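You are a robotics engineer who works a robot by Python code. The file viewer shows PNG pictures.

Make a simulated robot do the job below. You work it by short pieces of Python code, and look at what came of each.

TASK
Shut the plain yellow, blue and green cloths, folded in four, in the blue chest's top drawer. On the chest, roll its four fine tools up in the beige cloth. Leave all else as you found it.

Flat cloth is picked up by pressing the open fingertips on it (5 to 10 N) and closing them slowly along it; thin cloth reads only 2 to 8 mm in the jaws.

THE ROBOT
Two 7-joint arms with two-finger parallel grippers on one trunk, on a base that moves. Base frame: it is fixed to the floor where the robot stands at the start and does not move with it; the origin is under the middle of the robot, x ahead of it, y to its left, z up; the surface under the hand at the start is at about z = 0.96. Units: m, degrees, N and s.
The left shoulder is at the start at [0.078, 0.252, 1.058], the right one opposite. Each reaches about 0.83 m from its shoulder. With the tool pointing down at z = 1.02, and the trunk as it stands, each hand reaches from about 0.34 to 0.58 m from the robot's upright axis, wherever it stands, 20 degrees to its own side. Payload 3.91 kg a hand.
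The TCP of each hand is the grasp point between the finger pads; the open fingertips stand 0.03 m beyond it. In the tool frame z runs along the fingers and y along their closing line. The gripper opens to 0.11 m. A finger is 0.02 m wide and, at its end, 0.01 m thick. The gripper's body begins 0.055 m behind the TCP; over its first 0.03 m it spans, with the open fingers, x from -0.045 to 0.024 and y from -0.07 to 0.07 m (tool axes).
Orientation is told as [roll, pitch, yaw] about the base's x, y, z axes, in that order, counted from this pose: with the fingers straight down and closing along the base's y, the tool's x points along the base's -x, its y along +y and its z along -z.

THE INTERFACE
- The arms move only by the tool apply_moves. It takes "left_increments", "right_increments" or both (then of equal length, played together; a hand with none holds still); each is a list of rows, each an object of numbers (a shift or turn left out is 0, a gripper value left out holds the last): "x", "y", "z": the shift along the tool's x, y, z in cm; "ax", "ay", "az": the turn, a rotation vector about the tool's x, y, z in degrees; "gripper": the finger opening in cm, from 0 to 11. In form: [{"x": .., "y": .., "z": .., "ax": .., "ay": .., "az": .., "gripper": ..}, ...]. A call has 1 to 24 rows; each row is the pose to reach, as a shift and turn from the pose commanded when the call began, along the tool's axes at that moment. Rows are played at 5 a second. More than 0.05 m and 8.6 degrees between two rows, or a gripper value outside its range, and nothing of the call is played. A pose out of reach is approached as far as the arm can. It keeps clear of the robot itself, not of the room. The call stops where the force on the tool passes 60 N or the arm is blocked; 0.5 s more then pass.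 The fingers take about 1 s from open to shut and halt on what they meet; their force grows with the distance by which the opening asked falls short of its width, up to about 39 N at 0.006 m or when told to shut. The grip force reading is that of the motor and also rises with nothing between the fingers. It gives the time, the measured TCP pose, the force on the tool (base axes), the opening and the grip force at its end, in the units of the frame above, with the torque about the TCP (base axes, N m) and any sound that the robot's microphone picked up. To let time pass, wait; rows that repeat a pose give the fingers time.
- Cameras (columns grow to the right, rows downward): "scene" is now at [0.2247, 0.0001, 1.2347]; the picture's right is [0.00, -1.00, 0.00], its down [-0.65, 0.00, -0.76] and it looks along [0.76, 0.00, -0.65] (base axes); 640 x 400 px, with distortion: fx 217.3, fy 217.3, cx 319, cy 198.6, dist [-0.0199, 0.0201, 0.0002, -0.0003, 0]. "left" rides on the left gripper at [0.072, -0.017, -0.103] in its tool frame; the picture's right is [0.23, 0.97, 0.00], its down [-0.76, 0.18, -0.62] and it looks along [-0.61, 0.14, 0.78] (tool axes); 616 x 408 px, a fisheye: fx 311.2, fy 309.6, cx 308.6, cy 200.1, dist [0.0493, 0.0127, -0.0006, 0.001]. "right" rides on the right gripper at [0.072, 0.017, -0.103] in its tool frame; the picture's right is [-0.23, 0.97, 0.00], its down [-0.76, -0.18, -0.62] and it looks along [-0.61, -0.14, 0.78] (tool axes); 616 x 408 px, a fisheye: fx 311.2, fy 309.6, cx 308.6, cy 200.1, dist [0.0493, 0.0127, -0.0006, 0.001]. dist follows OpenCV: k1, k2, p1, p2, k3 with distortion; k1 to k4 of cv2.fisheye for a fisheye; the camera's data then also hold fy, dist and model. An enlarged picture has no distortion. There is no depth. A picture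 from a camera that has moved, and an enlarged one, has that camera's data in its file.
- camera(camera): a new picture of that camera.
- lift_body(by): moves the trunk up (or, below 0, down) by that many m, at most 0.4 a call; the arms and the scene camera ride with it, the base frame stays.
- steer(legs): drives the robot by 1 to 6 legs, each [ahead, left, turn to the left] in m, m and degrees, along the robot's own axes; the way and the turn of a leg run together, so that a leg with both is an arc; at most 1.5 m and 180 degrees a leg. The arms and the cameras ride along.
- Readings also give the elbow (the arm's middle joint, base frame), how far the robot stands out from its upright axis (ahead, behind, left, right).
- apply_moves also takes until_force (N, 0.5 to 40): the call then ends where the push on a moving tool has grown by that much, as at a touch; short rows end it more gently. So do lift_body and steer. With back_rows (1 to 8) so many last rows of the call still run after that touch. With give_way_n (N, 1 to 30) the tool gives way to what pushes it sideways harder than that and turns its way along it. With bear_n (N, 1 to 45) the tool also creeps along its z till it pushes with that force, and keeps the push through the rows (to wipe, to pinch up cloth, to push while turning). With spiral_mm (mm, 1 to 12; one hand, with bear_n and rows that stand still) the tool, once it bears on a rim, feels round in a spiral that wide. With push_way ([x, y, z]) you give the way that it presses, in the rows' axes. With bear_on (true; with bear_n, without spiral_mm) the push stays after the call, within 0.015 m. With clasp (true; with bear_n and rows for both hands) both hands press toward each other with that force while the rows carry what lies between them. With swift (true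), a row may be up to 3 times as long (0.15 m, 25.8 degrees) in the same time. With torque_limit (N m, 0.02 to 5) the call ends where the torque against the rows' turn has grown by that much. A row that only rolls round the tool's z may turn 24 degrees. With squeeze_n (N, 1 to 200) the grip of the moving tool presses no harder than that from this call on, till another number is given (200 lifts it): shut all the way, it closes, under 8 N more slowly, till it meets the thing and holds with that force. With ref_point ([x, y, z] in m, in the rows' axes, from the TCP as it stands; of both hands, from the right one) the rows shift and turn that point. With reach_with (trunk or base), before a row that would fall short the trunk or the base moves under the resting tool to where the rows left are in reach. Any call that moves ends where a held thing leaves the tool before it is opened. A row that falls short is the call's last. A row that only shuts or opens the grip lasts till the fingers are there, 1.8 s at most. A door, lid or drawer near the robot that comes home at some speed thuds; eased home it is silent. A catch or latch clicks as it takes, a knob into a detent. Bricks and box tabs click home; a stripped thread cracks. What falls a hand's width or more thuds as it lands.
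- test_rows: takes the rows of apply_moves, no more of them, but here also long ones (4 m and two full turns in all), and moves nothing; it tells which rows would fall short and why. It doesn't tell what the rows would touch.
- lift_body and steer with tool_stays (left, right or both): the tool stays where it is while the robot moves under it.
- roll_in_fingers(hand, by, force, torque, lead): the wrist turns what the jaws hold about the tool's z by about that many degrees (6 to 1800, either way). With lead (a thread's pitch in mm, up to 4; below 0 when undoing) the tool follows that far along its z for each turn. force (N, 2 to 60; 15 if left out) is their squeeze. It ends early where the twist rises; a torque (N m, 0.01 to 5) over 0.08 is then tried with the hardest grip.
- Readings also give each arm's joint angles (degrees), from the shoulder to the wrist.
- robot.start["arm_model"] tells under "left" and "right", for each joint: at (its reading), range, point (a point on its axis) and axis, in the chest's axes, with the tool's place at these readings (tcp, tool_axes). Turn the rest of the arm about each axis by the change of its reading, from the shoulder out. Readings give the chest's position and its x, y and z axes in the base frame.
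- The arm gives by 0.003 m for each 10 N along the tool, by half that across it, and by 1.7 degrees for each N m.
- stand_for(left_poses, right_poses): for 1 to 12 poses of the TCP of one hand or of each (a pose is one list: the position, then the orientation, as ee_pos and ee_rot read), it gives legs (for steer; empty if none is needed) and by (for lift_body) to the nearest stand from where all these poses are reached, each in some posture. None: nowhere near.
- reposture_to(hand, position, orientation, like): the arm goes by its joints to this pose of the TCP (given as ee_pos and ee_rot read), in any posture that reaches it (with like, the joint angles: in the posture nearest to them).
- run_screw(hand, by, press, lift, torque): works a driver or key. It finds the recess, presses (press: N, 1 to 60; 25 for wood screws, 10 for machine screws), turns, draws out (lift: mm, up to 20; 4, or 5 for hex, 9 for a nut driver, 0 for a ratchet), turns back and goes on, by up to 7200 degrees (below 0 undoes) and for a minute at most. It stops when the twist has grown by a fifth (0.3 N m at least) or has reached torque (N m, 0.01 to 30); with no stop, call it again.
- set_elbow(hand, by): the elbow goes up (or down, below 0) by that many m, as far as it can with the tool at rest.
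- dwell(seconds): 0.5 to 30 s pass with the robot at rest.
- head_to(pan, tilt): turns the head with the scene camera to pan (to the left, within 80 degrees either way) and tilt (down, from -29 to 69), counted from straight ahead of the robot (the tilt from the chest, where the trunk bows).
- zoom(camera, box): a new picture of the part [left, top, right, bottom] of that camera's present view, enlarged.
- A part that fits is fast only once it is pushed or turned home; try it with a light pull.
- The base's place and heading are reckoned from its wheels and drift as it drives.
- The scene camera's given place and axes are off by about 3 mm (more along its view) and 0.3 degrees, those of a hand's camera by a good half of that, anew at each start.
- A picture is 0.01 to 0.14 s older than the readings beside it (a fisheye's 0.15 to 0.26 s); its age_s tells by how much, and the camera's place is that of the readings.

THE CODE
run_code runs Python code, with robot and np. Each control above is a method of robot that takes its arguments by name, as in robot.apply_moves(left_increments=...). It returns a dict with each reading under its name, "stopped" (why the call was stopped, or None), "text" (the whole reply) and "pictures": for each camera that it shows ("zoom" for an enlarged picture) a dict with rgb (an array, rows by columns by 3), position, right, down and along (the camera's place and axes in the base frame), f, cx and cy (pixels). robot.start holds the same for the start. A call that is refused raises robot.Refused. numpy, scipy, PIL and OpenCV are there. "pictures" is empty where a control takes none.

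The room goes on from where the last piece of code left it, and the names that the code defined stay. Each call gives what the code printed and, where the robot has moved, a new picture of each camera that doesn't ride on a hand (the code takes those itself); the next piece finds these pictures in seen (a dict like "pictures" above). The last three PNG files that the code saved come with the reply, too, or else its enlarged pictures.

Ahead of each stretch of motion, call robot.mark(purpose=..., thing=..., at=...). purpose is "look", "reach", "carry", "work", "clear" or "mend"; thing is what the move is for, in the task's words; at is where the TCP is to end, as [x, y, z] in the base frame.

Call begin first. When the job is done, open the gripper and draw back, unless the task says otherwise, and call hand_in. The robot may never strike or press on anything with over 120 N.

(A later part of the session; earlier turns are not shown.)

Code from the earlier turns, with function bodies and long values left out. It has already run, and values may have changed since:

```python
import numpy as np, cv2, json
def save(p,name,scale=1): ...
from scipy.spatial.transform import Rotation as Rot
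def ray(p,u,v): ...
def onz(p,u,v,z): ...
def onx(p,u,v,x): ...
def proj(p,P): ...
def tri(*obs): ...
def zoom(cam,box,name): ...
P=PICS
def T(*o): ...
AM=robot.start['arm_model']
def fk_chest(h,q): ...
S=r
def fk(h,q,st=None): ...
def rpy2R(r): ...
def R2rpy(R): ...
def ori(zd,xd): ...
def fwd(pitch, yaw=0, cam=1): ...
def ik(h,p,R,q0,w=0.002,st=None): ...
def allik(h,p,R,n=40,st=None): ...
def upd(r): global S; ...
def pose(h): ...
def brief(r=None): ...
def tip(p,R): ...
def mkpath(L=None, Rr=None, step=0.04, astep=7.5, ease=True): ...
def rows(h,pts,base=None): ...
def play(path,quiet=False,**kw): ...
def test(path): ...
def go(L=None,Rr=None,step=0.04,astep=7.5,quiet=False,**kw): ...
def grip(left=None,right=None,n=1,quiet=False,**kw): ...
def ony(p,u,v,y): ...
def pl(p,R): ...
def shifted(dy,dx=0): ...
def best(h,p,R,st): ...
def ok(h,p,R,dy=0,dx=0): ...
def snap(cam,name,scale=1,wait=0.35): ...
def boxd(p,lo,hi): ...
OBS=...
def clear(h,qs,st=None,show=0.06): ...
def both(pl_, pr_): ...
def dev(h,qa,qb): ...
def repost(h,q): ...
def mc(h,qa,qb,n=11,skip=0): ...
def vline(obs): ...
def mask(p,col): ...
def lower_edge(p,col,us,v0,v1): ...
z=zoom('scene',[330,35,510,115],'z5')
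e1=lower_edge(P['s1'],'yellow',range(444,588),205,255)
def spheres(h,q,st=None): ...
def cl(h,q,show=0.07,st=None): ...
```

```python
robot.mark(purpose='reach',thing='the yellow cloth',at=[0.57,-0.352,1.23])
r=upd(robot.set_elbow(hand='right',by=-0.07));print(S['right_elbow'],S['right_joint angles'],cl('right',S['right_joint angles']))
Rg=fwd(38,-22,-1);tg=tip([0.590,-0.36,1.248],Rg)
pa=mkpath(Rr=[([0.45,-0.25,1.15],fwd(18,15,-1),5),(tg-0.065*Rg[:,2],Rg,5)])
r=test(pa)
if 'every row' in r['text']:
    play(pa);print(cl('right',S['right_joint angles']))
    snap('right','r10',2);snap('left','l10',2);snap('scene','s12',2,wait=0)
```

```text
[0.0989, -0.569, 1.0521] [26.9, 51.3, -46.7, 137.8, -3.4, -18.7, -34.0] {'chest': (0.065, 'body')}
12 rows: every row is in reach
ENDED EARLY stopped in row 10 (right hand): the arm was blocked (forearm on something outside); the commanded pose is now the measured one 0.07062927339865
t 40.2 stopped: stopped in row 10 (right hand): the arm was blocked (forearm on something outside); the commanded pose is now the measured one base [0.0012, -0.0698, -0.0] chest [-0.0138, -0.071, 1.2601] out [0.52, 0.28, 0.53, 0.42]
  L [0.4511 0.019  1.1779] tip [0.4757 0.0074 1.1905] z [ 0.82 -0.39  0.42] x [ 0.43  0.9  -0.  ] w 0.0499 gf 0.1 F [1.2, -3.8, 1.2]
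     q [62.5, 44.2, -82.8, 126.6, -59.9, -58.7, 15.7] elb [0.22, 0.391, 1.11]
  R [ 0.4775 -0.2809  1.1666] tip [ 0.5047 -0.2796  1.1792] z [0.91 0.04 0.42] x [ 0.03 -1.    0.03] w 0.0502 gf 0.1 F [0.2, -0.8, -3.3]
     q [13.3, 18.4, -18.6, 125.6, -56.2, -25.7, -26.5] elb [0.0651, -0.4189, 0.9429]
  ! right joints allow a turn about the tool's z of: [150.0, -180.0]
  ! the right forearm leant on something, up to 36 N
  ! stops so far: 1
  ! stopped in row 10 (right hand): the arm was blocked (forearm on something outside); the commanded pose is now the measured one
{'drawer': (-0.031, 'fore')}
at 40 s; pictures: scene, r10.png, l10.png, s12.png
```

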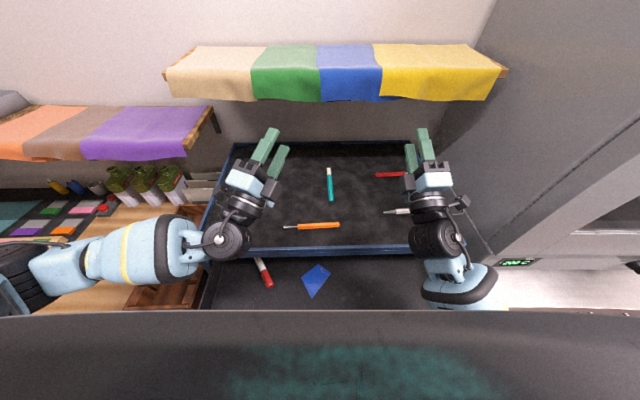

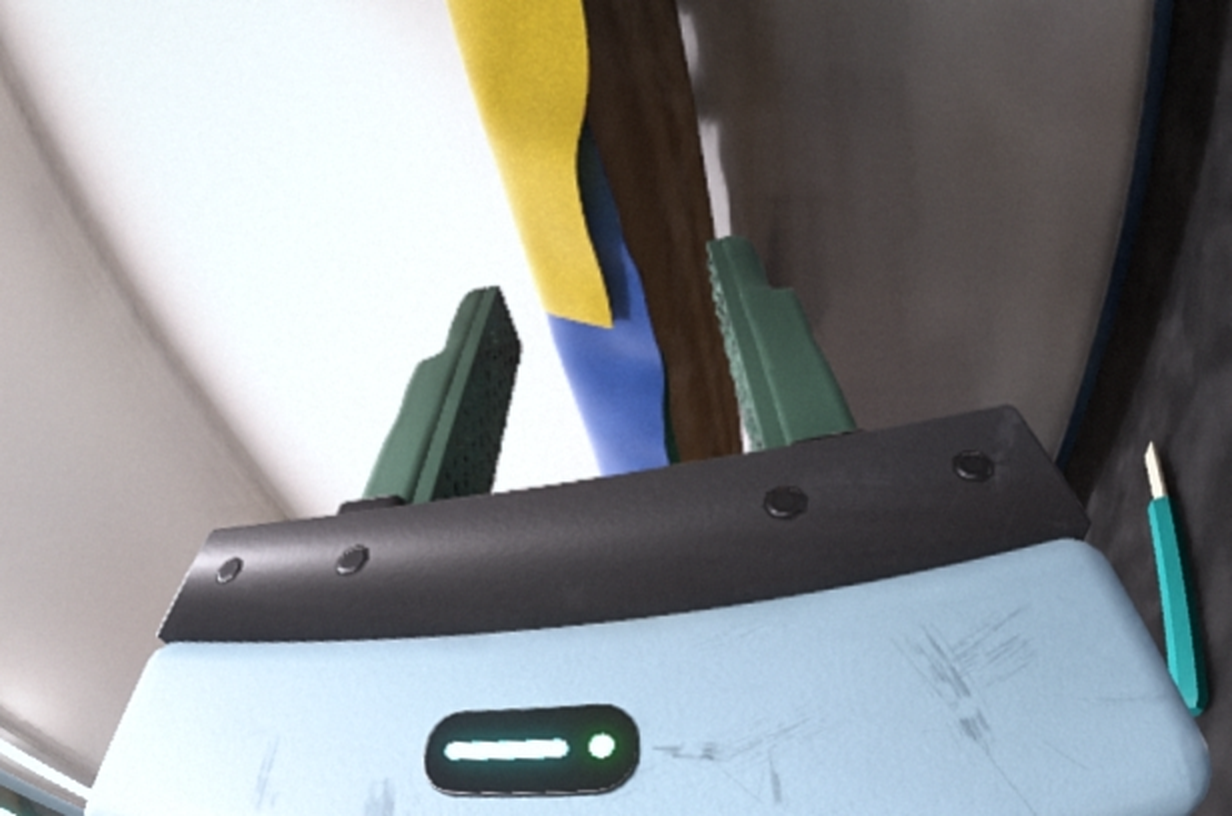

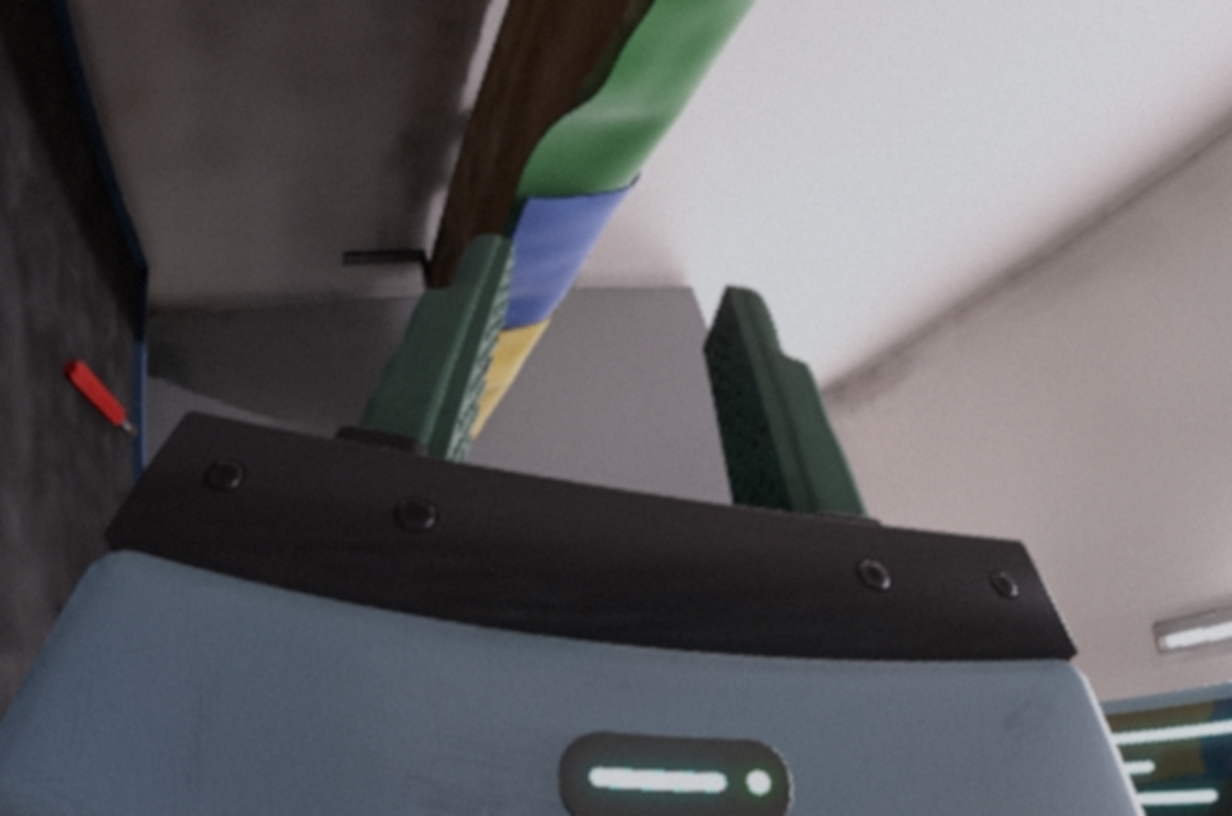

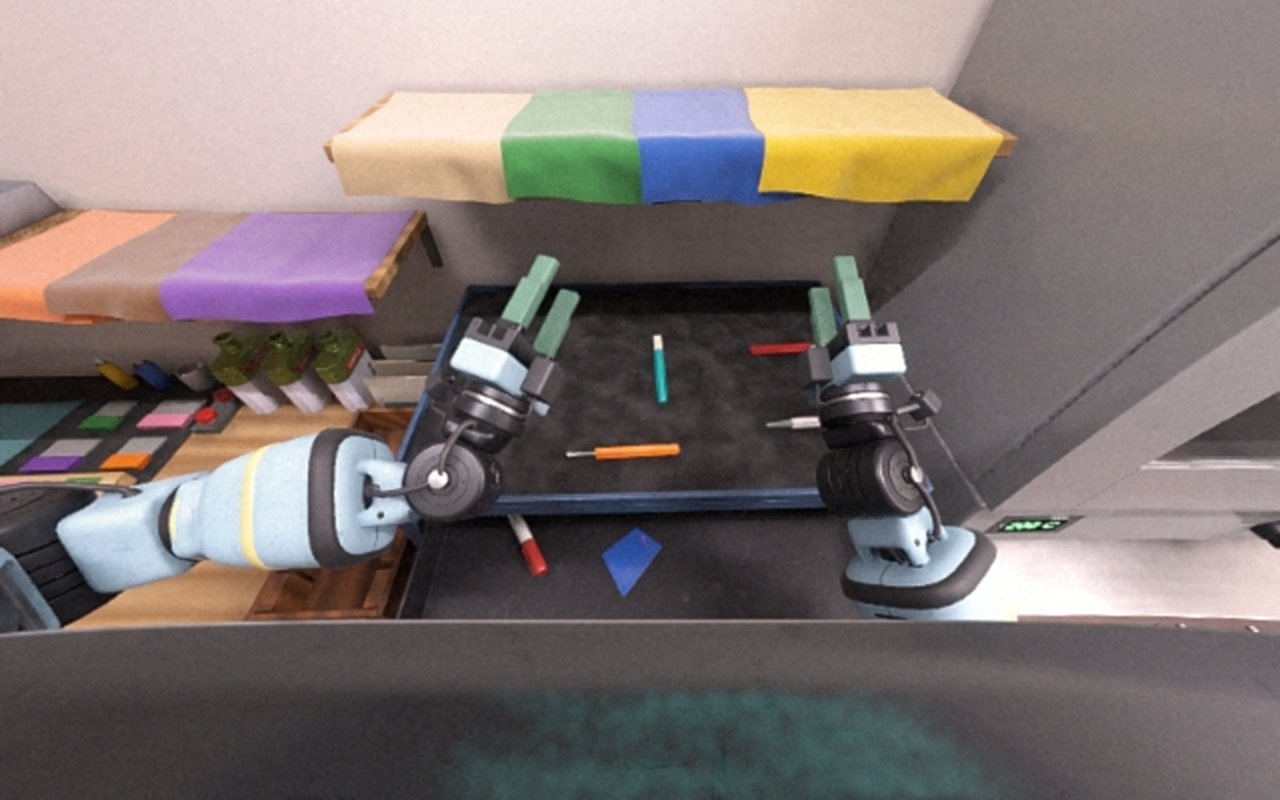

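```python
robot.mark(purpose='mend',thing='the right elbow, off the drawer',at=S['right_ee_pos'])
qbump=np.array(S['right_joint angles'])
r=upd(robot.set_elbow(hand='right',by=0.11));print(S['right_elbow'],S['right_joint angles'],cl('right',S['right_joint angles']))
def jac(h,q,st=None):
    p,R,pts,axs=fk(h,q,st)
    return p,R,np.vstack([np.cross(axs,p-pts).T,axs.T])
def track(h,q,pts,W=np.ones(7),st=None,sub=3,null=None):
    q=np.array(q,float);out=[];p0,Rp=fk(h,q,st)[:2];rg=np.array(AM[h]['range'])
    for p1,R1,_ in pts:
        dv=Rot.from_matrix(R1@Rp.T).as_rotvec()
        for k in range(1,sub+1):
            pt=p0+(p1-p0)*k/sub;Rt=Rot.from_rotvec(dv*k/sub).as_matrix()@Rp
            for it in range(2):
                p,R,J=jac(h,q,st);e=np.r_[pt-p,Rot.from_matrix(Rt@R.T).as_rotvec()]
                Jp=(J*W).T@np.linalg.inv((J*W)@J.T+1e-6*np.eye(6))
                dq=Jp@e
                if null is not None and it==0: dq+=(np.eye(7)-Jp@J)@null(h,q)/sub
                q=np.clip(q+np.degrees(dq),rg[:,0]+2,rg[:,1]-2)
        p0,Rp=p1,R1;out.append(q.copy())
    return np.array(out)
def pathfrom(h,q,wps,st=None):
    global S
    keep=S;S=dict(S);p,R=fk(h,q,st)[:2];S[h+'_ee_pos']=p;S[h+'_ee_rot']=R2rpy(R)
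    try: o=mkpath(**{('L' if h=='left' else 'Rr'):wps})[h]
    finally: S=keep
    return o
st0=shifted(0.071)
DATA=[('left',[115.8,21.2,-71.4,98.5,112.3,-111.3,84.6],[([0.39,0.12,1.17],fwd(-80,0,1),9)],st0,[108.3,34.9,-83.4,116.5,93.3,-95.8,-8.3],None),
('left',[108.3,34.9,-83.4,116.5,93.3,-95.8,-8.2],[([0.43,0.10,1.08],fwd(-35,-15,1),7),([0.33,0.15,1.035],fwd(0,-30,1),6),([0.268,0.175,0.97],fwd(0,-30,1),6),([0.265,0.172,0.922],fwd(0,-30,1),6)],None,[39.5,71,-108.4,122.9,-96.1,-63,44.8],None),
('left',[40.8,65.4,-106.8,120.7,-91.8,-62.2,41.3],[([0.1487,0.1419,0.9133],fwd(0,-30,1),6)],None,[26.2,66.1,-115.6,125.2,-105.1,-76.1,32.6],None),
('left',[17.9,68.5,-119.5,121.4,-115.2,-84.7,34.6],[([0.085,0.26,1.01],fwd(10,-30,1),5),([0.27,0.24,1.10],fwd(20,-30,1),5),([0.45,0.02,1.18],fwd(25,-25,1),5)],None,[62.7,44.1,-82.7,126.7,-59.7,-58.8,15.4],None),
('right',[-10.4,135.4,38.1,107.4,-46.3,87.5,-141.4],[([0.35,-0.2,1.30],ori([0.6,0.5,-0.6],[-1,-0.3,0]),5)],None,[-2.6,134,39.6,139.3,-83.9,26.9,-94.9],None),
('right',[26.9,51.3,-46.7,137.8,-3.4,-18.7,-34],[([0.45,-0.25,1.15],fwd(18,15,-1),5),([0.4775,-0.2809,1.1666],fwd(25,2,-1),5)],None,qbump,None)]
for h,qa,w,st,qb,_ in DATA:
    qs=track(h,qa,pathfrom(h,qa,w,st),st=st);print(h,np.round(qs[-1]),np.round(qb),fk(h,qs[-1],st)[2][3].round(3),fk(h,qb,st)[2][3].round(3))
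```

```text
[0.1389, -0.547, 1.0481] [35.8, 46.1, -51.9, 125.6, -62.1, -57.2, 1.6] {'drawer': (0.067, 'fore')}
left [  99.   33.  -73.  116.   89. -104.   -8.] [108.  35. -83. 116.  93. -96.  -8.] [0.299 0.411 1.272] [0.29  0.418 1.314]
left [  44.   70. -113.  123.  -95.  -65.   45.] [  40.   71. -108.  123.  -96.  -63.   45.] [0.076 0.485 1.139] [0.069 0.486 1.138]
left [  26.   66. -116.  125. -105.  -76.   33.] [  26.   66. -116.  125. -105.  -76.   33.] [0.044 0.474 1.102] [0.044 0.474 1.102]
left [ 62.  44. -82. 127. -60. -58.  15.] [ 63.  44. -83. 127. -60. -59.  15.] [0.218 0.392 1.109] [0.22  0.391 1.112]
right [ -2. 135.  38. 139. -85.  25. -94.] [ -3. 134.  40. 139. -84.  27. -95.] [ 0.07  -0.544  1.5  ] [ 0.072 -0.549  1.494]
right [ 11.  11. -14. 125. -50. -20. -36.] [ 13.  18. -19. 126. -56. -26. -26.] [ 0.055 -0.381  0.932] [ 0.065 -0.419  0.943]
at 42 s; pictures: scene
```

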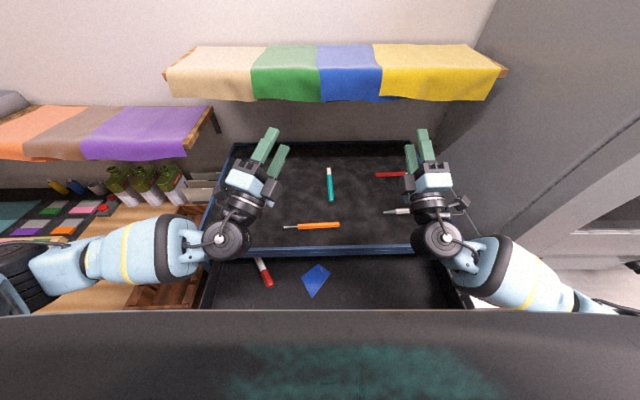

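```python
def lim_null(h,q):
    rg=np.array(AM[h]['range']);m=15.
    return np.radians(0.3*(np.maximum(0,rg[:,0]+m-q)-np.maximum(0,q-rg[:,1]+m)))
def check(path,show=0.04,q0=None,ign=(),verbose=True):
    Q={};worst=1
    for h,pts in path.items():
        qs=track(h,(q0 or {}).get(h,S[h+'_joint angles']),pts,sub=2,null=lim_null);Q[h]=qs
        err=max(np.linalg.norm(fk(h,q)[0]-pt[0]) for q,pt in zip(qs,pts))
        res={}
        for i,q in enumerate(qs):
            for nm,c,r in spheres(h,q):
                for k,(lo,hi) in OBS.items():
                    if (k=='torso' and nm=='upper') or (nm=='fing' and k in('flaps','shelf','chest','drawer')) or k in ign: continue
                    d=boxd(c,lo,hi)-r
                    if d<res.get(k,(9,))[0]: res[k]=(round(float(d),3),nm,i)
        worst=min(worst,min(v[0] for v in res.values()))
        if verbose: print(h,len(qs),'rows; end q',np.round(qs[-1]),'elbow',fk(h,qs[-1])[2][3].round(3),'err',round(err,4),'min|j6|',np.abs(qs[:,5]).min().round(),'max j4',qs[:,3].max().round(),{k:v for k,v in res.items() if v[0]<show})
    N=len(next(iter(Q.values())));hh=(9,)
    for i in range(N):
        a=spheres('left',Q['left'][i] if 'left' in Q else (q0 or {}).get('left',S['left_joint angles']));b=spheres('right',Q['right'][i] if 'right' in Q else (q0 or {}).get('right',S['right_joint angles']))
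        for n1,c1,r1 in a:
            for n2,c2,r2 in b:
                d=np.linalg.norm(c1-c2)-r1-r2
                if d<hh[0]: hh=(round(float(d),3),n1,n2,i)
    if verbose and hh[0]<show: print('  hands',hh)
    return min(worst,hh[0]),{h:q[-1] for h,q in Q.items()}
print('yel L corner',T(('r10',612,327,2),('s12',759,191,2)),T(('r10',612,327,2),('s1',885,471,2)),T(('s12',759,191,2),('s1',885,471,2)))
print('blue L corner',T(('l10',527,198,2),('s12',641,202,2)),T(('s12',641,202,2),('s1',731,489,2)))
print('blue R corner',onx(P['r10'],585/2,120/2,0.60),onx(P['r10'],585/2,120/2,0.61))
print('yellow edge r10',[onx(P['r10'],u/2,v/2,0.59).round(3).tolist() for u,v in [(582,2),(588,60),(585,110)]])
pa=mkpath(Rr=[(tg-0.06*Rg[:,2],Rg,5),(tg,Rg,5)],step=0.03);check(pa)
```

```text
yel L corner (array([ 0.5871, -0.2052,  1.2361]), [0.0011, 0.0011]) (array([ 0.5889, -0.2046,  1.2378]), [0.0001, 0.0001]) (array([ 0.5839, -0.2027,  1.2376]), [0.0012, 0.0012])
blue L corner (array([ 0.587 , -0.0759,  1.2187]), [0.0048, 0.0048]) (array([ 0.5781, -0.0735,  1.2259]), [0.0009, 0.0009])
blue R corner [ 0.6    -0.2964  1.2318] [ 0.61   -0.2934  1.2377]
yellow edge r10 [[0.59, -0.342, 1.216], [0.59, -0.321, 1.219], [0.59, -0.303, 1.225]]
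right 7 rows; end q [ 47.  35. -46. 102. -73. -64.   1.] elbow [ 0.204 -0.497  1.052] err 0.0 min|j6| 59.0 max j4 124.0 {'flaps': (0.039, 'body', 6), 'chest': (0.031, 'fore', 3)}
at 42 s; pictures: none, as the robot has not moved
```

```python
robot.mark(purpose='reach',thing='the yellow cloth',at=tg.tolist())
play(pa);print(cl('right',S['right_joint angles']))
snap('right','r11',2);snap('left','l11',2,wait=0);zoom('scene',[370,40,520,150],'z7')
```

```text
t 43.8 stopped: None base [0.0012, -0.0698, -0.0] chest [-0.0141, -0.0712, 1.2601] out [0.61, 0.28, 0.53, 0.5]
  L [0.451  0.0188 1.178 ] tip [0.4756 0.0072 1.1906] z [ 0.82 -0.39  0.42] x [ 0.43  0.9  -0.  ] w 0.0499 gf 0.2 F [1.3, -3.8, 1.2]
     q [62.5, 44.2, -82.8, 126.6, -59.9, -58.7, 15.7] elb [0.2198, 0.3909, 1.1099]
  R [ 0.568  -0.3504  1.2302] tip [ 0.5898 -0.3592  1.2488] z [ 0.73 -0.29  0.62] x [-0.37 -0.93  0.  ] w 0.0502 gf 0.1 F [0.1, -0.1, -3.9]
     q [47.3, 34.8, -45.8, 102.2, -73.5, -63.6, 1.3] elb [0.2043, -0.496, 1.051]
  ! right joints allow a turn about the tool's z of: [170.0, -180.0]
  ! stops so far: 1
{'oven': (0.043, 'fore'), 'shelf': (0.011, 'fing'), 'flaps': (-0.014, 'fing'), 'chest': (0.049, 'fore')}
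at 44 s; pictures: scene, r11.png, l11.png, z7.png
```

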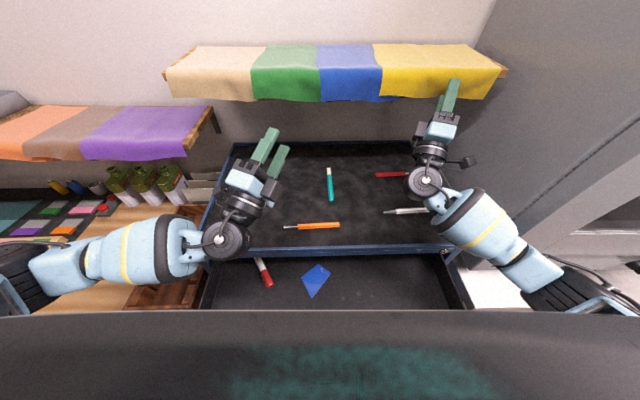

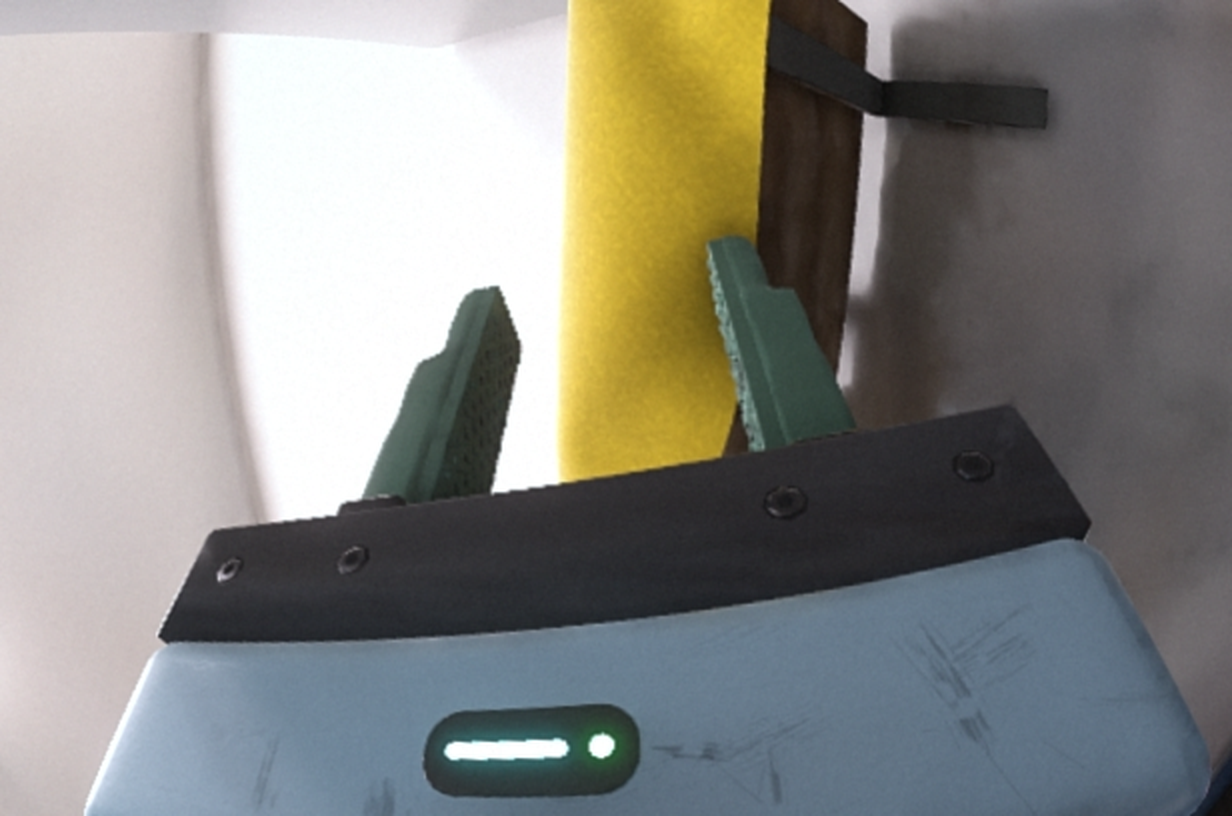

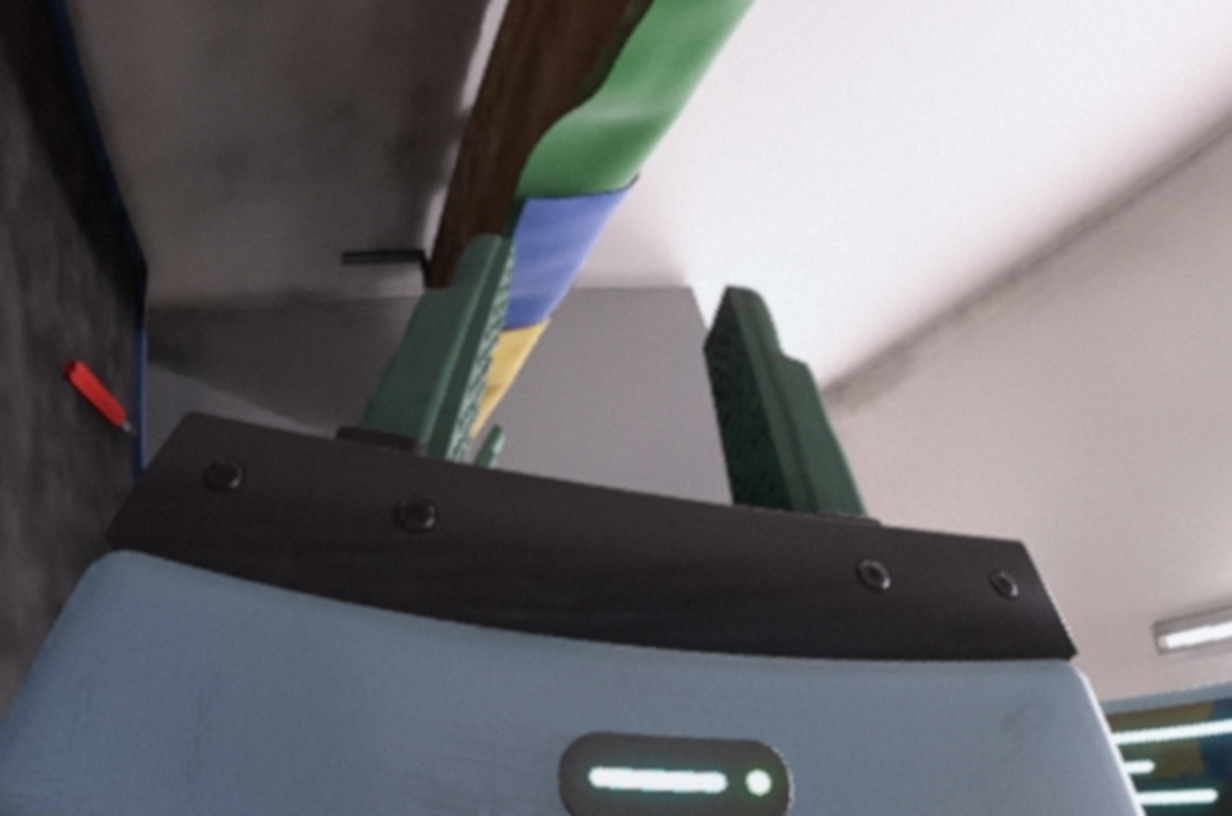

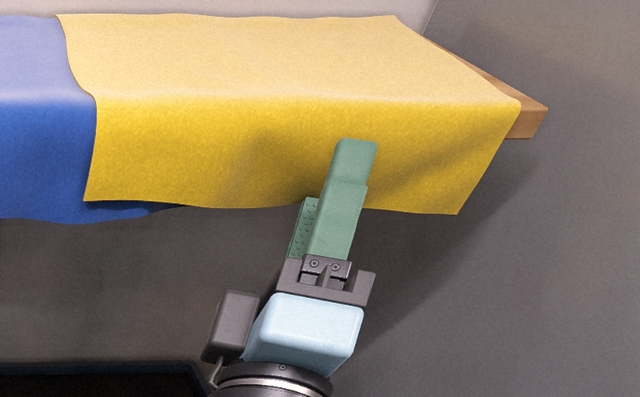

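```python
robot.mark(purpose='mend',thing='the yellow cloth',at=tip([0.601,-0.362,1.245],Rg).tolist())
go(Rr=[(tip([0.592,-0.36,1.234],Rg),Rg,7.5),(tip([0.601,-0.362,1.233],Rg),Rg,7.5),(tip([0.601,-0.362,1.238],Rg),Rg,7)],step=0.008)
snap('right','r12',2,wait=0.5);zoom('scene',[370,40,520,150],'z7')
```

```text
t 45.4 stopped: None base [0.0012, -0.0698, -0.0] chest [-0.0141, -0.0711, 1.2601] out [0.63, 0.28, 0.53, 0.5]
  L [0.451  0.019  1.1781] tip [0.4756 0.0074 1.1908] z [ 0.82 -0.39  0.42] x [0.43 0.9  0.  ] w 0.0499 gf 0.2 F [1.3, -3.7, 1.3]
     q [62.5, 44.2, -82.8, 126.6, -59.9, -58.7, 15.7] elb [0.22, 0.3921, 1.11]
  R [ 0.5795 -0.3537  1.219 ] tip [ 0.6015 -0.3625  1.2374] z [ 0.73 -0.29  0.61] x [-0.37 -0.93  0.  ] w 0.0701 gf 0.1 F [0.2, -0.3, -3.3]
     q [47.5, 34.1, -45.9, 99.0, -74.6, -62.7, 3.8] elb [0.206, -0.492, 1.049]
  ! right joints allow a turn about the tool's z of: [170.0, -180.0]
  ! stops so far: 1
at 46 s; pictures: scene, r12.png, z7.png
```

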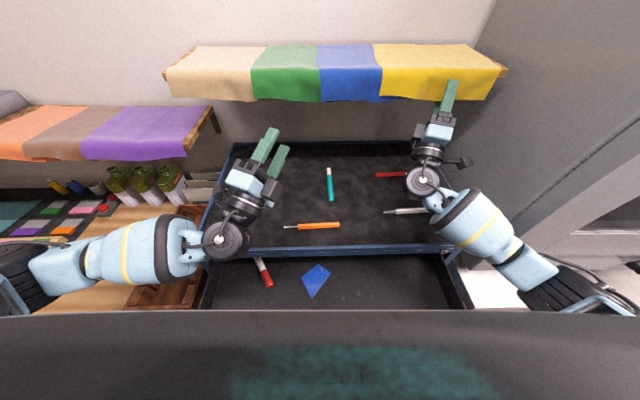

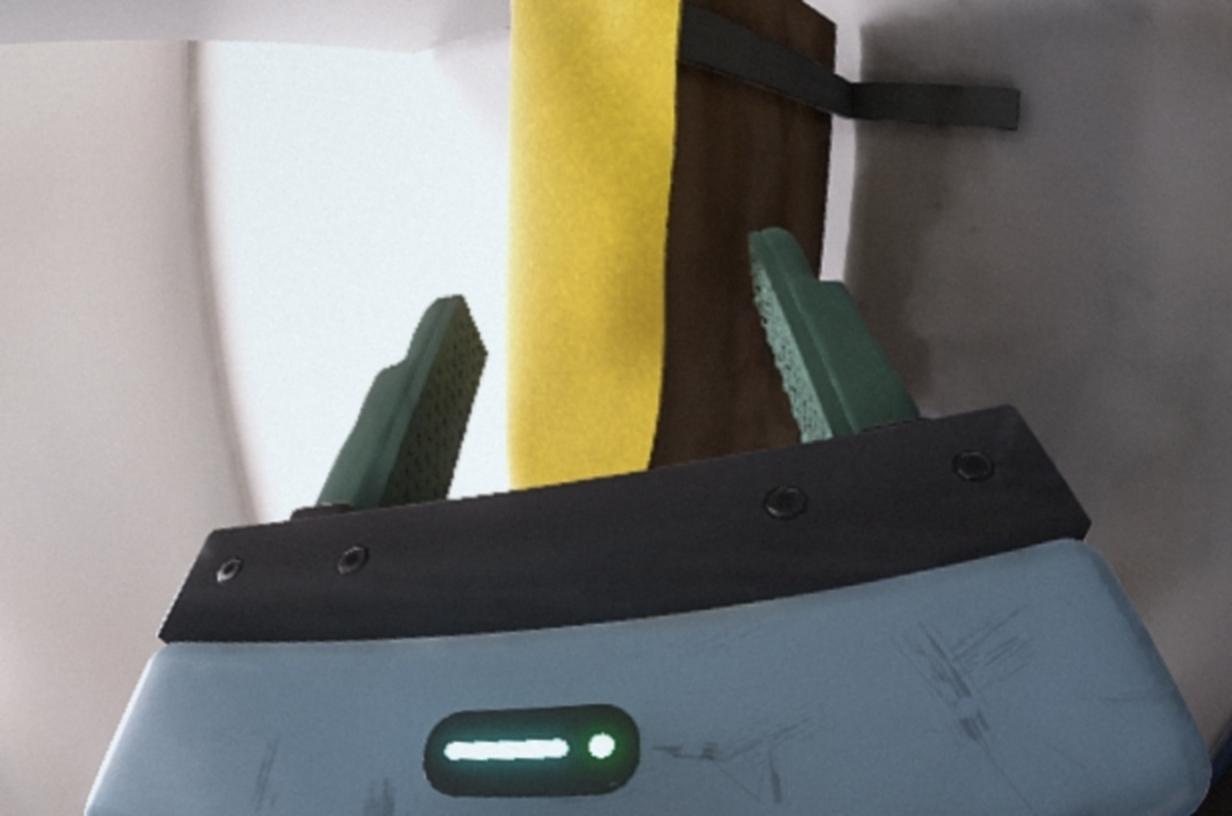

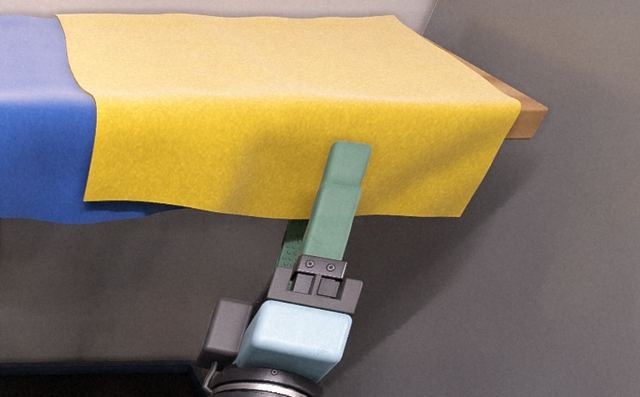

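```python
def curve(pa_,A,pb,B):
    # A: pixel list in pa_, B: polyline in pb; best match along the polyline
    B=np.array(B,float);s=np.r_[0,np.cumsum(np.linalg.norm(np.diff(B,axis=0),axis=1))];t=np.linspace(0,s[-1],200)
    Bd=np.stack([np.interp(t,s,B[:,0]),np.interp(t,s,B[:,1])],1);rb=[ray(pb,*b) for b in Bd];o=[]
    for a in A:
        oa,da=ray(pa_,*a);n=[np.cross(da,d) for _,d in rb]
        ds=[abs((ob-oa)@nn)/np.linalg.norm(nn) for (ob,_),nn in zip(rb,n)];i=int(np.argmin(ds))
        X,e=tri((pa_,*a),(pb,*Bd[i]));o.append(np.r_[X,e[0]])
    return np.array(o)
print(curve(P['r12'],[(u/2,v/2) for u,v in [(680,30),(676,130),(667,230),(664,330),(657,440)]],P['z7'],[(150,203),(200,210),(250,217),(300,220),(360,215),(461,217)]))
```

```text
[[ 0.5989 -0.4243  1.2197  0.0001]
 [ 0.5989 -0.4027  1.2202  0.    ]
 [ 0.5974 -0.3808  1.2206  0.0001]
 [ 0.5959 -0.3587  1.2195  0.0001]
 [ 0.5951 -0.3319  1.2197  0.0002]]
at 46 s; pictures: none, as the robot has not moved
```

```python
robot.mark(purpose='reach',thing='the yellow cloth',at=tip([0.599,-0.362,1.246],Rg).tolist())
go(Rr=[(tip([0.600,-0.362,1.245],Rg),Rg,3),(tip([0.599,-0.362,1.246],Rg),Rg,1.5)],step=0.003,quiet=True)
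grip(right=0)
snap('right','r13',2);zoom('scene',[370,40,520,150],'z7')
```

```text
t 48.4 stopped: None base [0.0012, -0.0698, -0.0] chest [-0.014, -0.0711, 1.2601] out [0.61, 0.28, 0.53, 0.5]
  L [0.4511 0.0189 1.178 ] tip [0.4757 0.0073 1.1907] z [ 0.82 -0.39  0.42] x [0.43 0.9  0.  ] w 0.0499 gf 0.0 F [1.4, -3.7, 1.3]
     q [62.5, 44.2, -82.8, 126.6, -59.9, -58.7, 15.7] elb [0.22, 0.3909, 1.11]
  R [ 0.5772 -0.3532  1.2279] tip [ 0.5992 -0.362   1.2463] z [ 0.73 -0.29  0.61] x [-0.37 -0.93  0.  ] w 0.0019 gf 38.6 F [0.4, -0.1, -3.4]
     q [47.8, 34.2, -45.4, 100.2, -73.5, -62.5, 2.1] elb [0.2069, -0.4929, 1.051]
  ! right joints allow a turn about the tool's z of: [170.0, -180.0]
  ! stops so far: 1
at 49 s; pictures: scene, r13.png, z7.png
```

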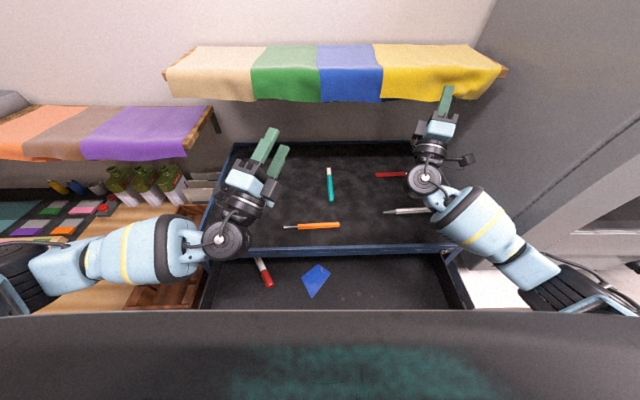

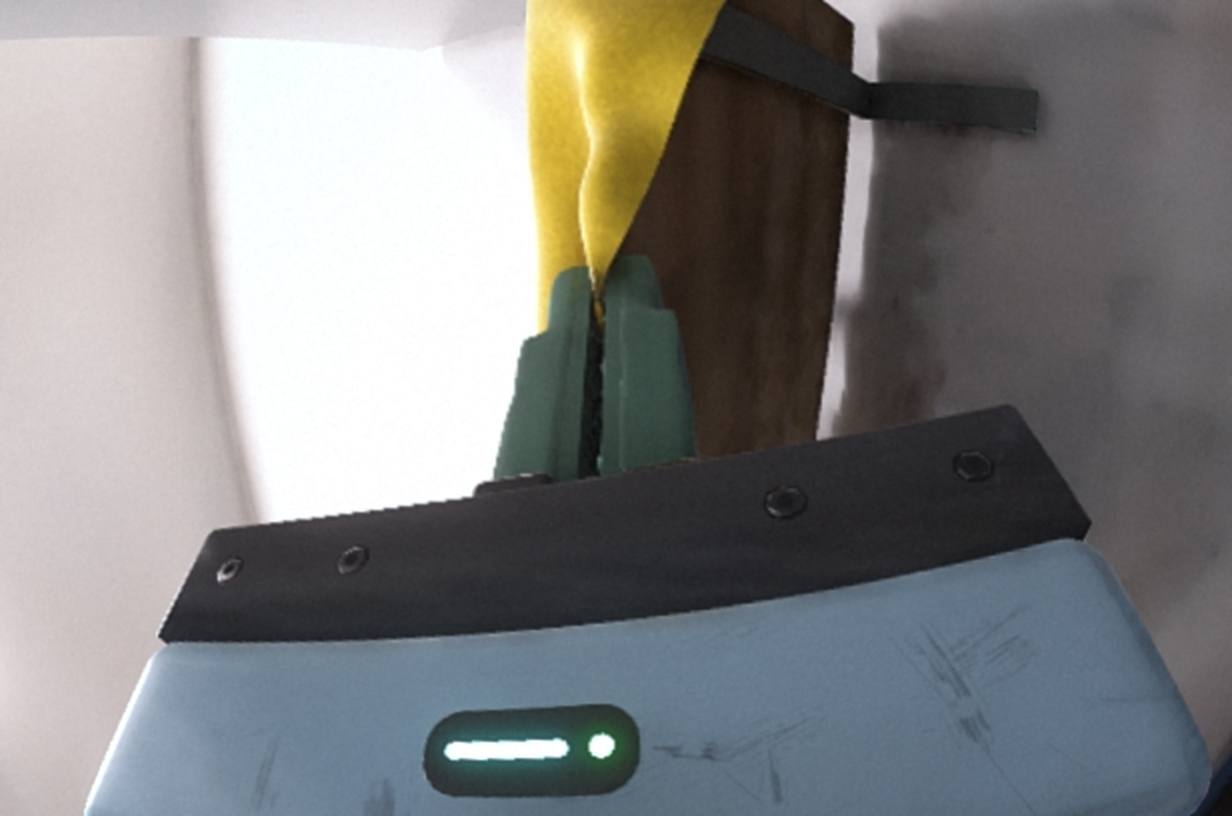

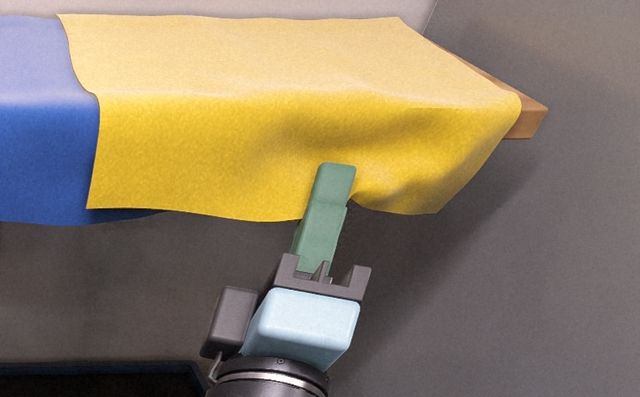

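```python
Rg2=fwd(22,-18,-1)
pr_=mkpath(Rr=[(tip([0.535,-0.352,1.245],Rg2),Rg2,0)],step=0.012)
Lg=fwd(30,-25,1)
pl_=mkpath(L=[(tip([0.49,-0.175,1.175],Lg),Lg,7)])
pa=both(pl_,pr_);check(pa);r=test(pa)
```

```text
left 7 rows; end q [ 62.  10. -86. 100. -67. -64.  12.] elbow [0.277 0.212 1.065] err 0.0 min|j6| 60.0 max j4 125.0 {'chest': (0.036, 'fore', 6)}
right 7 rows; end q [ 42.  40. -41. 125. -48. -70. -19.] elbow [ 0.174 -0.522  1.049] err 0.0 min|j6| 63.0 max j4 125.0 {'flaps': (0.038, 'body', 0)}
7 rows: every row is in reach
at 49 s; pictures: scene
```

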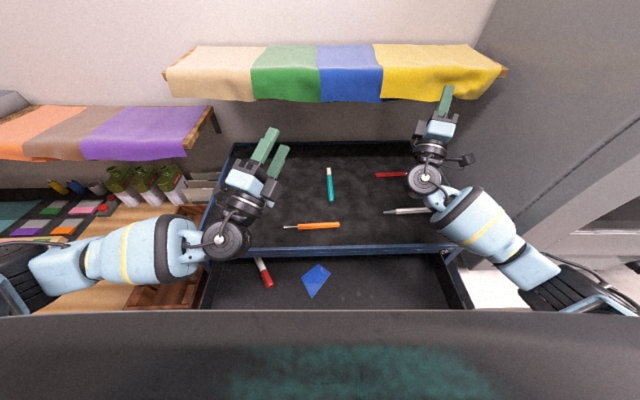

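```python
robot.mark(purpose='work',thing='the yellow cloth',at=pr_['right'][-1][0].tolist())
play(pa)
snap('right','r14',2,wait=0.5);snap('left','l14',2,wait=0);zoom('scene',[330,35,520,155],'z8')
```

```text
t 50.8 stopped: None base [0.0012, -0.0698, -0.0] chest [-0.014, -0.0713, 1.2601] out [0.54, 0.28, 0.34, 0.53]
  L [ 0.4661 -0.1641  1.1599] tip [ 0.4897 -0.175   1.1749] z [ 0.79 -0.36  0.5 ] x [0.42 0.91 0.  ] w 0.0688 gf 0.1 F [1.5, -4.1, 1.4]
     q [62.0, 10.4, -85.6, 99.9, -67.0, -64.4, 11.5] elb [0.277, 0.211, 1.065]
  R [ 0.508  -0.3431  1.2335] tip [ 0.5344 -0.3518  1.2448] z [ 0.88 -0.29  0.38] x [-0.31 -0.95 -0.01] w 0.0019 gf 38.6 F [0.9, -0.8, -3.6]
     q [42.2, 40.2, -41.9, 124.8, -48.1, -70.8, -18.9] elb [0.1751, -0.522, 1.0489]
  ! left joints allow a turn about the tool's z of: [230.0, -170.0]
  ! right joints allow a turn about the tool's z of: [190.0, -210.0]
  ! stops so far: 1
at 52 s; pictures: scene, r14.png, l14.png, z8.png
```

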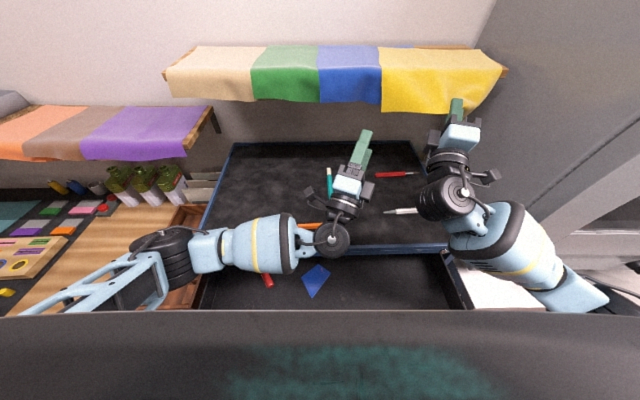

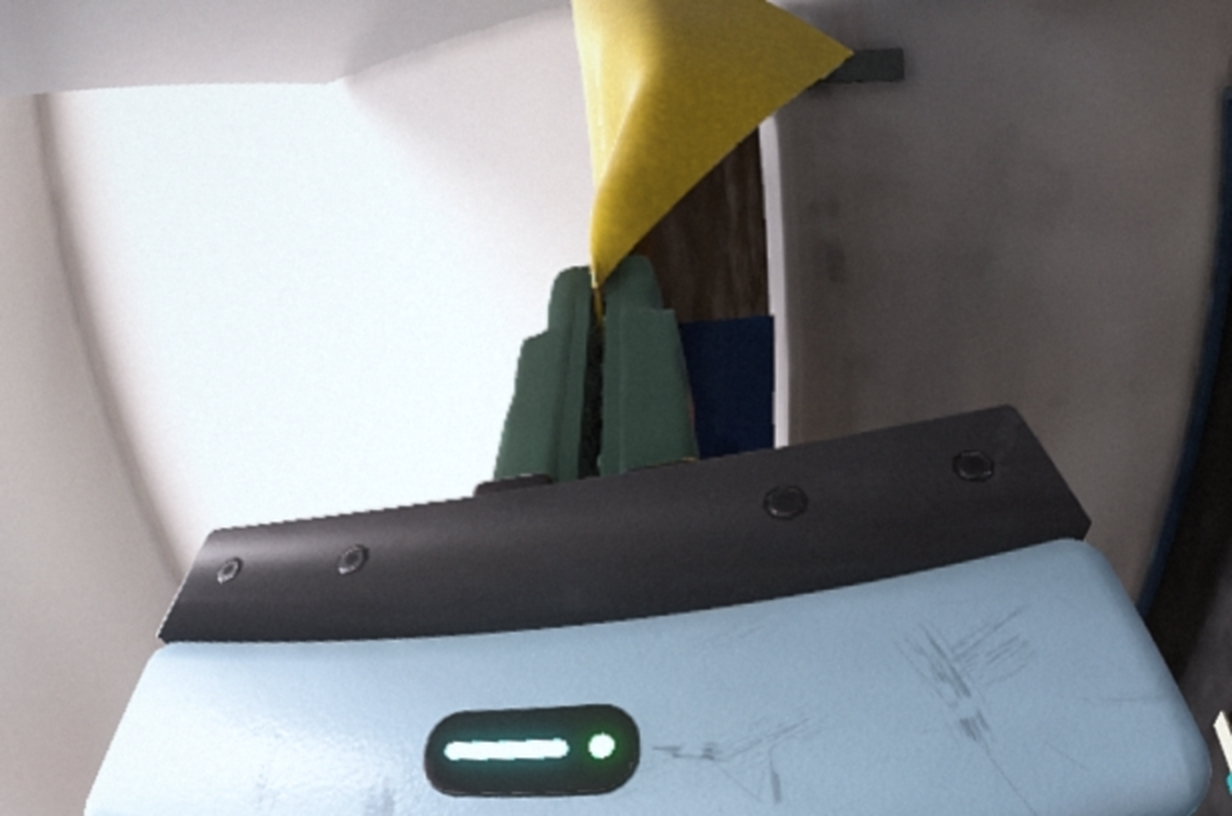

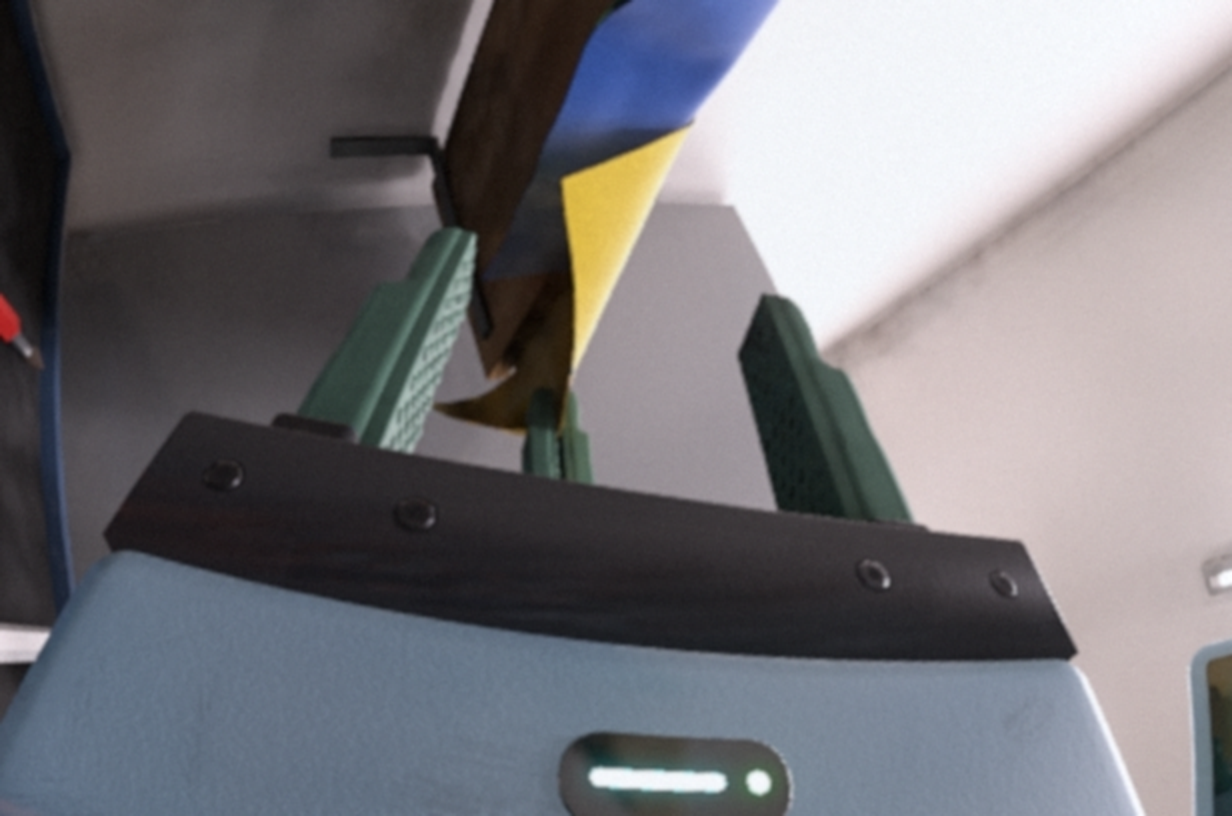

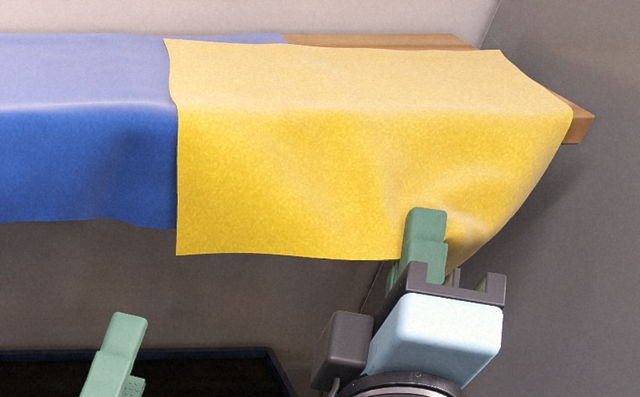

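```python
print('L corner',T(('z8',176,255,1),('l14',563,178,2)))
print('R corner',T(('r14',854,53,2),('l14',436,406,2)))
print(curve(P['z8'],[(200,253),(240,253),(300,258),(360,261)],P['l14'],[(u/2,v/2) for u,v in [(563,178),(568,240),(574,300),(575,360),(570,390)]]))
print('left side edge',curve(P['z8'],[(176,220),(176,180),(176,140),(177,108)],P['l14'],[(u/2,v/2) for u,v in [(563,178),(620,153),(690,123)]]))
print('blue R corner',T(('r14',773,316,2),('l14',484,282,2)))
print('blue R back',onz(P['z8'],280,34,1.286),'yel back',onz(P['z8'],163,38,1.288),onz(P['z8'],500,50,1.286))
```

```text
L corner (array([ 0.5691, -0.2139,  1.2033]), [0.0024, 0.0024])
R corner (array([ 0.5662, -0.4083,  1.1881]), [0.0002, 0.0002])
[[ 0.5669 -0.2273  1.2074  0.0001]
 [ 0.5539 -0.2496  1.2138  0.0001]
 [ 0.5328 -0.2807  1.2209  0.0001]
 [ 0.5212 -0.3121  1.2259  0.0015]]
left side edge [[ 0.5749 -0.2083  1.2264  0.    ]
 [ 0.584  -0.2052  1.2488  0.    ]
 [ 0.5942 -0.2038  1.269   0.0011]
 [ 0.6063 -0.2082  1.2816  0.006 ]]
blue R corner (array([ 0.6012, -0.3318,  1.2155]), [0.0049, 0.0049])
blue R back [ 0.7771 -0.3175  1.286 ] yel back [ 0.7564 -0.2197  1.288 ] [ 0.7319 -0.4713  1.286 ]
at 52 s; pictures: none, as the robot has not moved
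```

```python
def edge_ori(e,pitch,cam):
    # e: direction of the cloth's edge, pointing left; fingers square to it, pitched up
    e=np.array(e,float);e/=np.linalg.norm(e);f=np.cross(e,[0,0,1]);f/=np.linalg.norm(f);u=np.cross(f,e)
    a=np.radians(pitch);return ori(np.cos(a)*f+np.sin(a)*u,cam*e)
Lg=edge_ori([0.35,0.92,-0.15],38,1);print(Lg[:,2],Lg[:,0])
tl=tip([0.570,-0.232,1.228],Lg)
pa=mkpath(L=[(tl-0.045*Lg[:,2]+[0,0,-0.004],Lg,5),(tl,Lg,4.5)],step=0.02);check(pa);r=test(pa)
```

```text
[ 0.7695 -0.1935  0.6086] [ 0.3515  0.924  -0.1506]
left 8 rows; end q [ 68.  -9. -80.  68. -74. -65.  29.] elbow [0.29  0.099 1.102] err 0.0 min|j6| 65.0 max j4 97.0 {'chest': (0.029, 'fore', 2)}
  hands (0.026, 'body', 'body', 6)
8 rows: every row is in reach
at 52 s; pictures: scene
```

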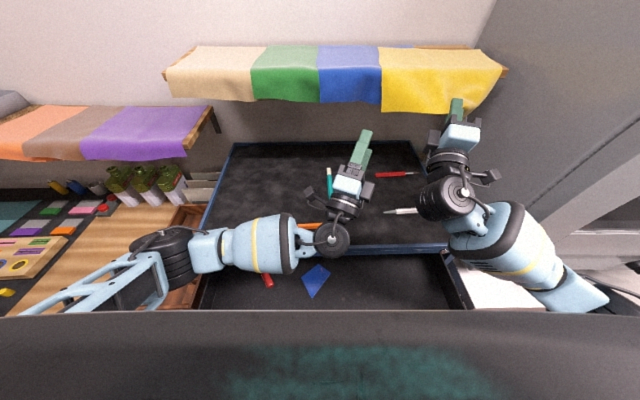

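```python
robot.mark(purpose='reach',thing='the yellow cloth',at=tl.tolist())
play(pa)
snap('left','l15',2);zoom('scene',[330,35,520,155],'z8')
```

```text
t 53.5 stopped: None base [0.0012, -0.0698, -0.0] chest [-0.0144, -0.0711, 1.2604] out [0.59, 0.28, 0.32, 0.53]
  L [ 0.5465 -0.2263  1.2104] tip [ 0.5696 -0.2321  1.2287] z [ 0.77 -0.19  0.61] x [ 0.35  0.92 -0.15] w 0.0456 gf 0.1 F [1.7, -3.8, 1.1]
     q [68.3, -9.2, -80.1, 67.6, -73.5, -65.4, 29.6] elb [0.2899, 0.099, 1.1031]
  R [ 0.5084 -0.3429  1.2334] tip [ 0.5348 -0.3517  1.2447] z [ 0.88 -0.29  0.38] x [-0.31 -0.95 -0.01] w 0.0019 gf 39.0 F [0.8, -0.6, -3.2]
     q [42.1, 40.1, -42.0, 124.6, -48.3, -70.7, -18.7] elb [0.1751, -0.522, 1.0501]
  ! left joints allow a turn about the tool's z of: [220.0, -140.0]
  ! stops so far: 1
at 54 s; pictures: scene, l15.png, z8.png
```

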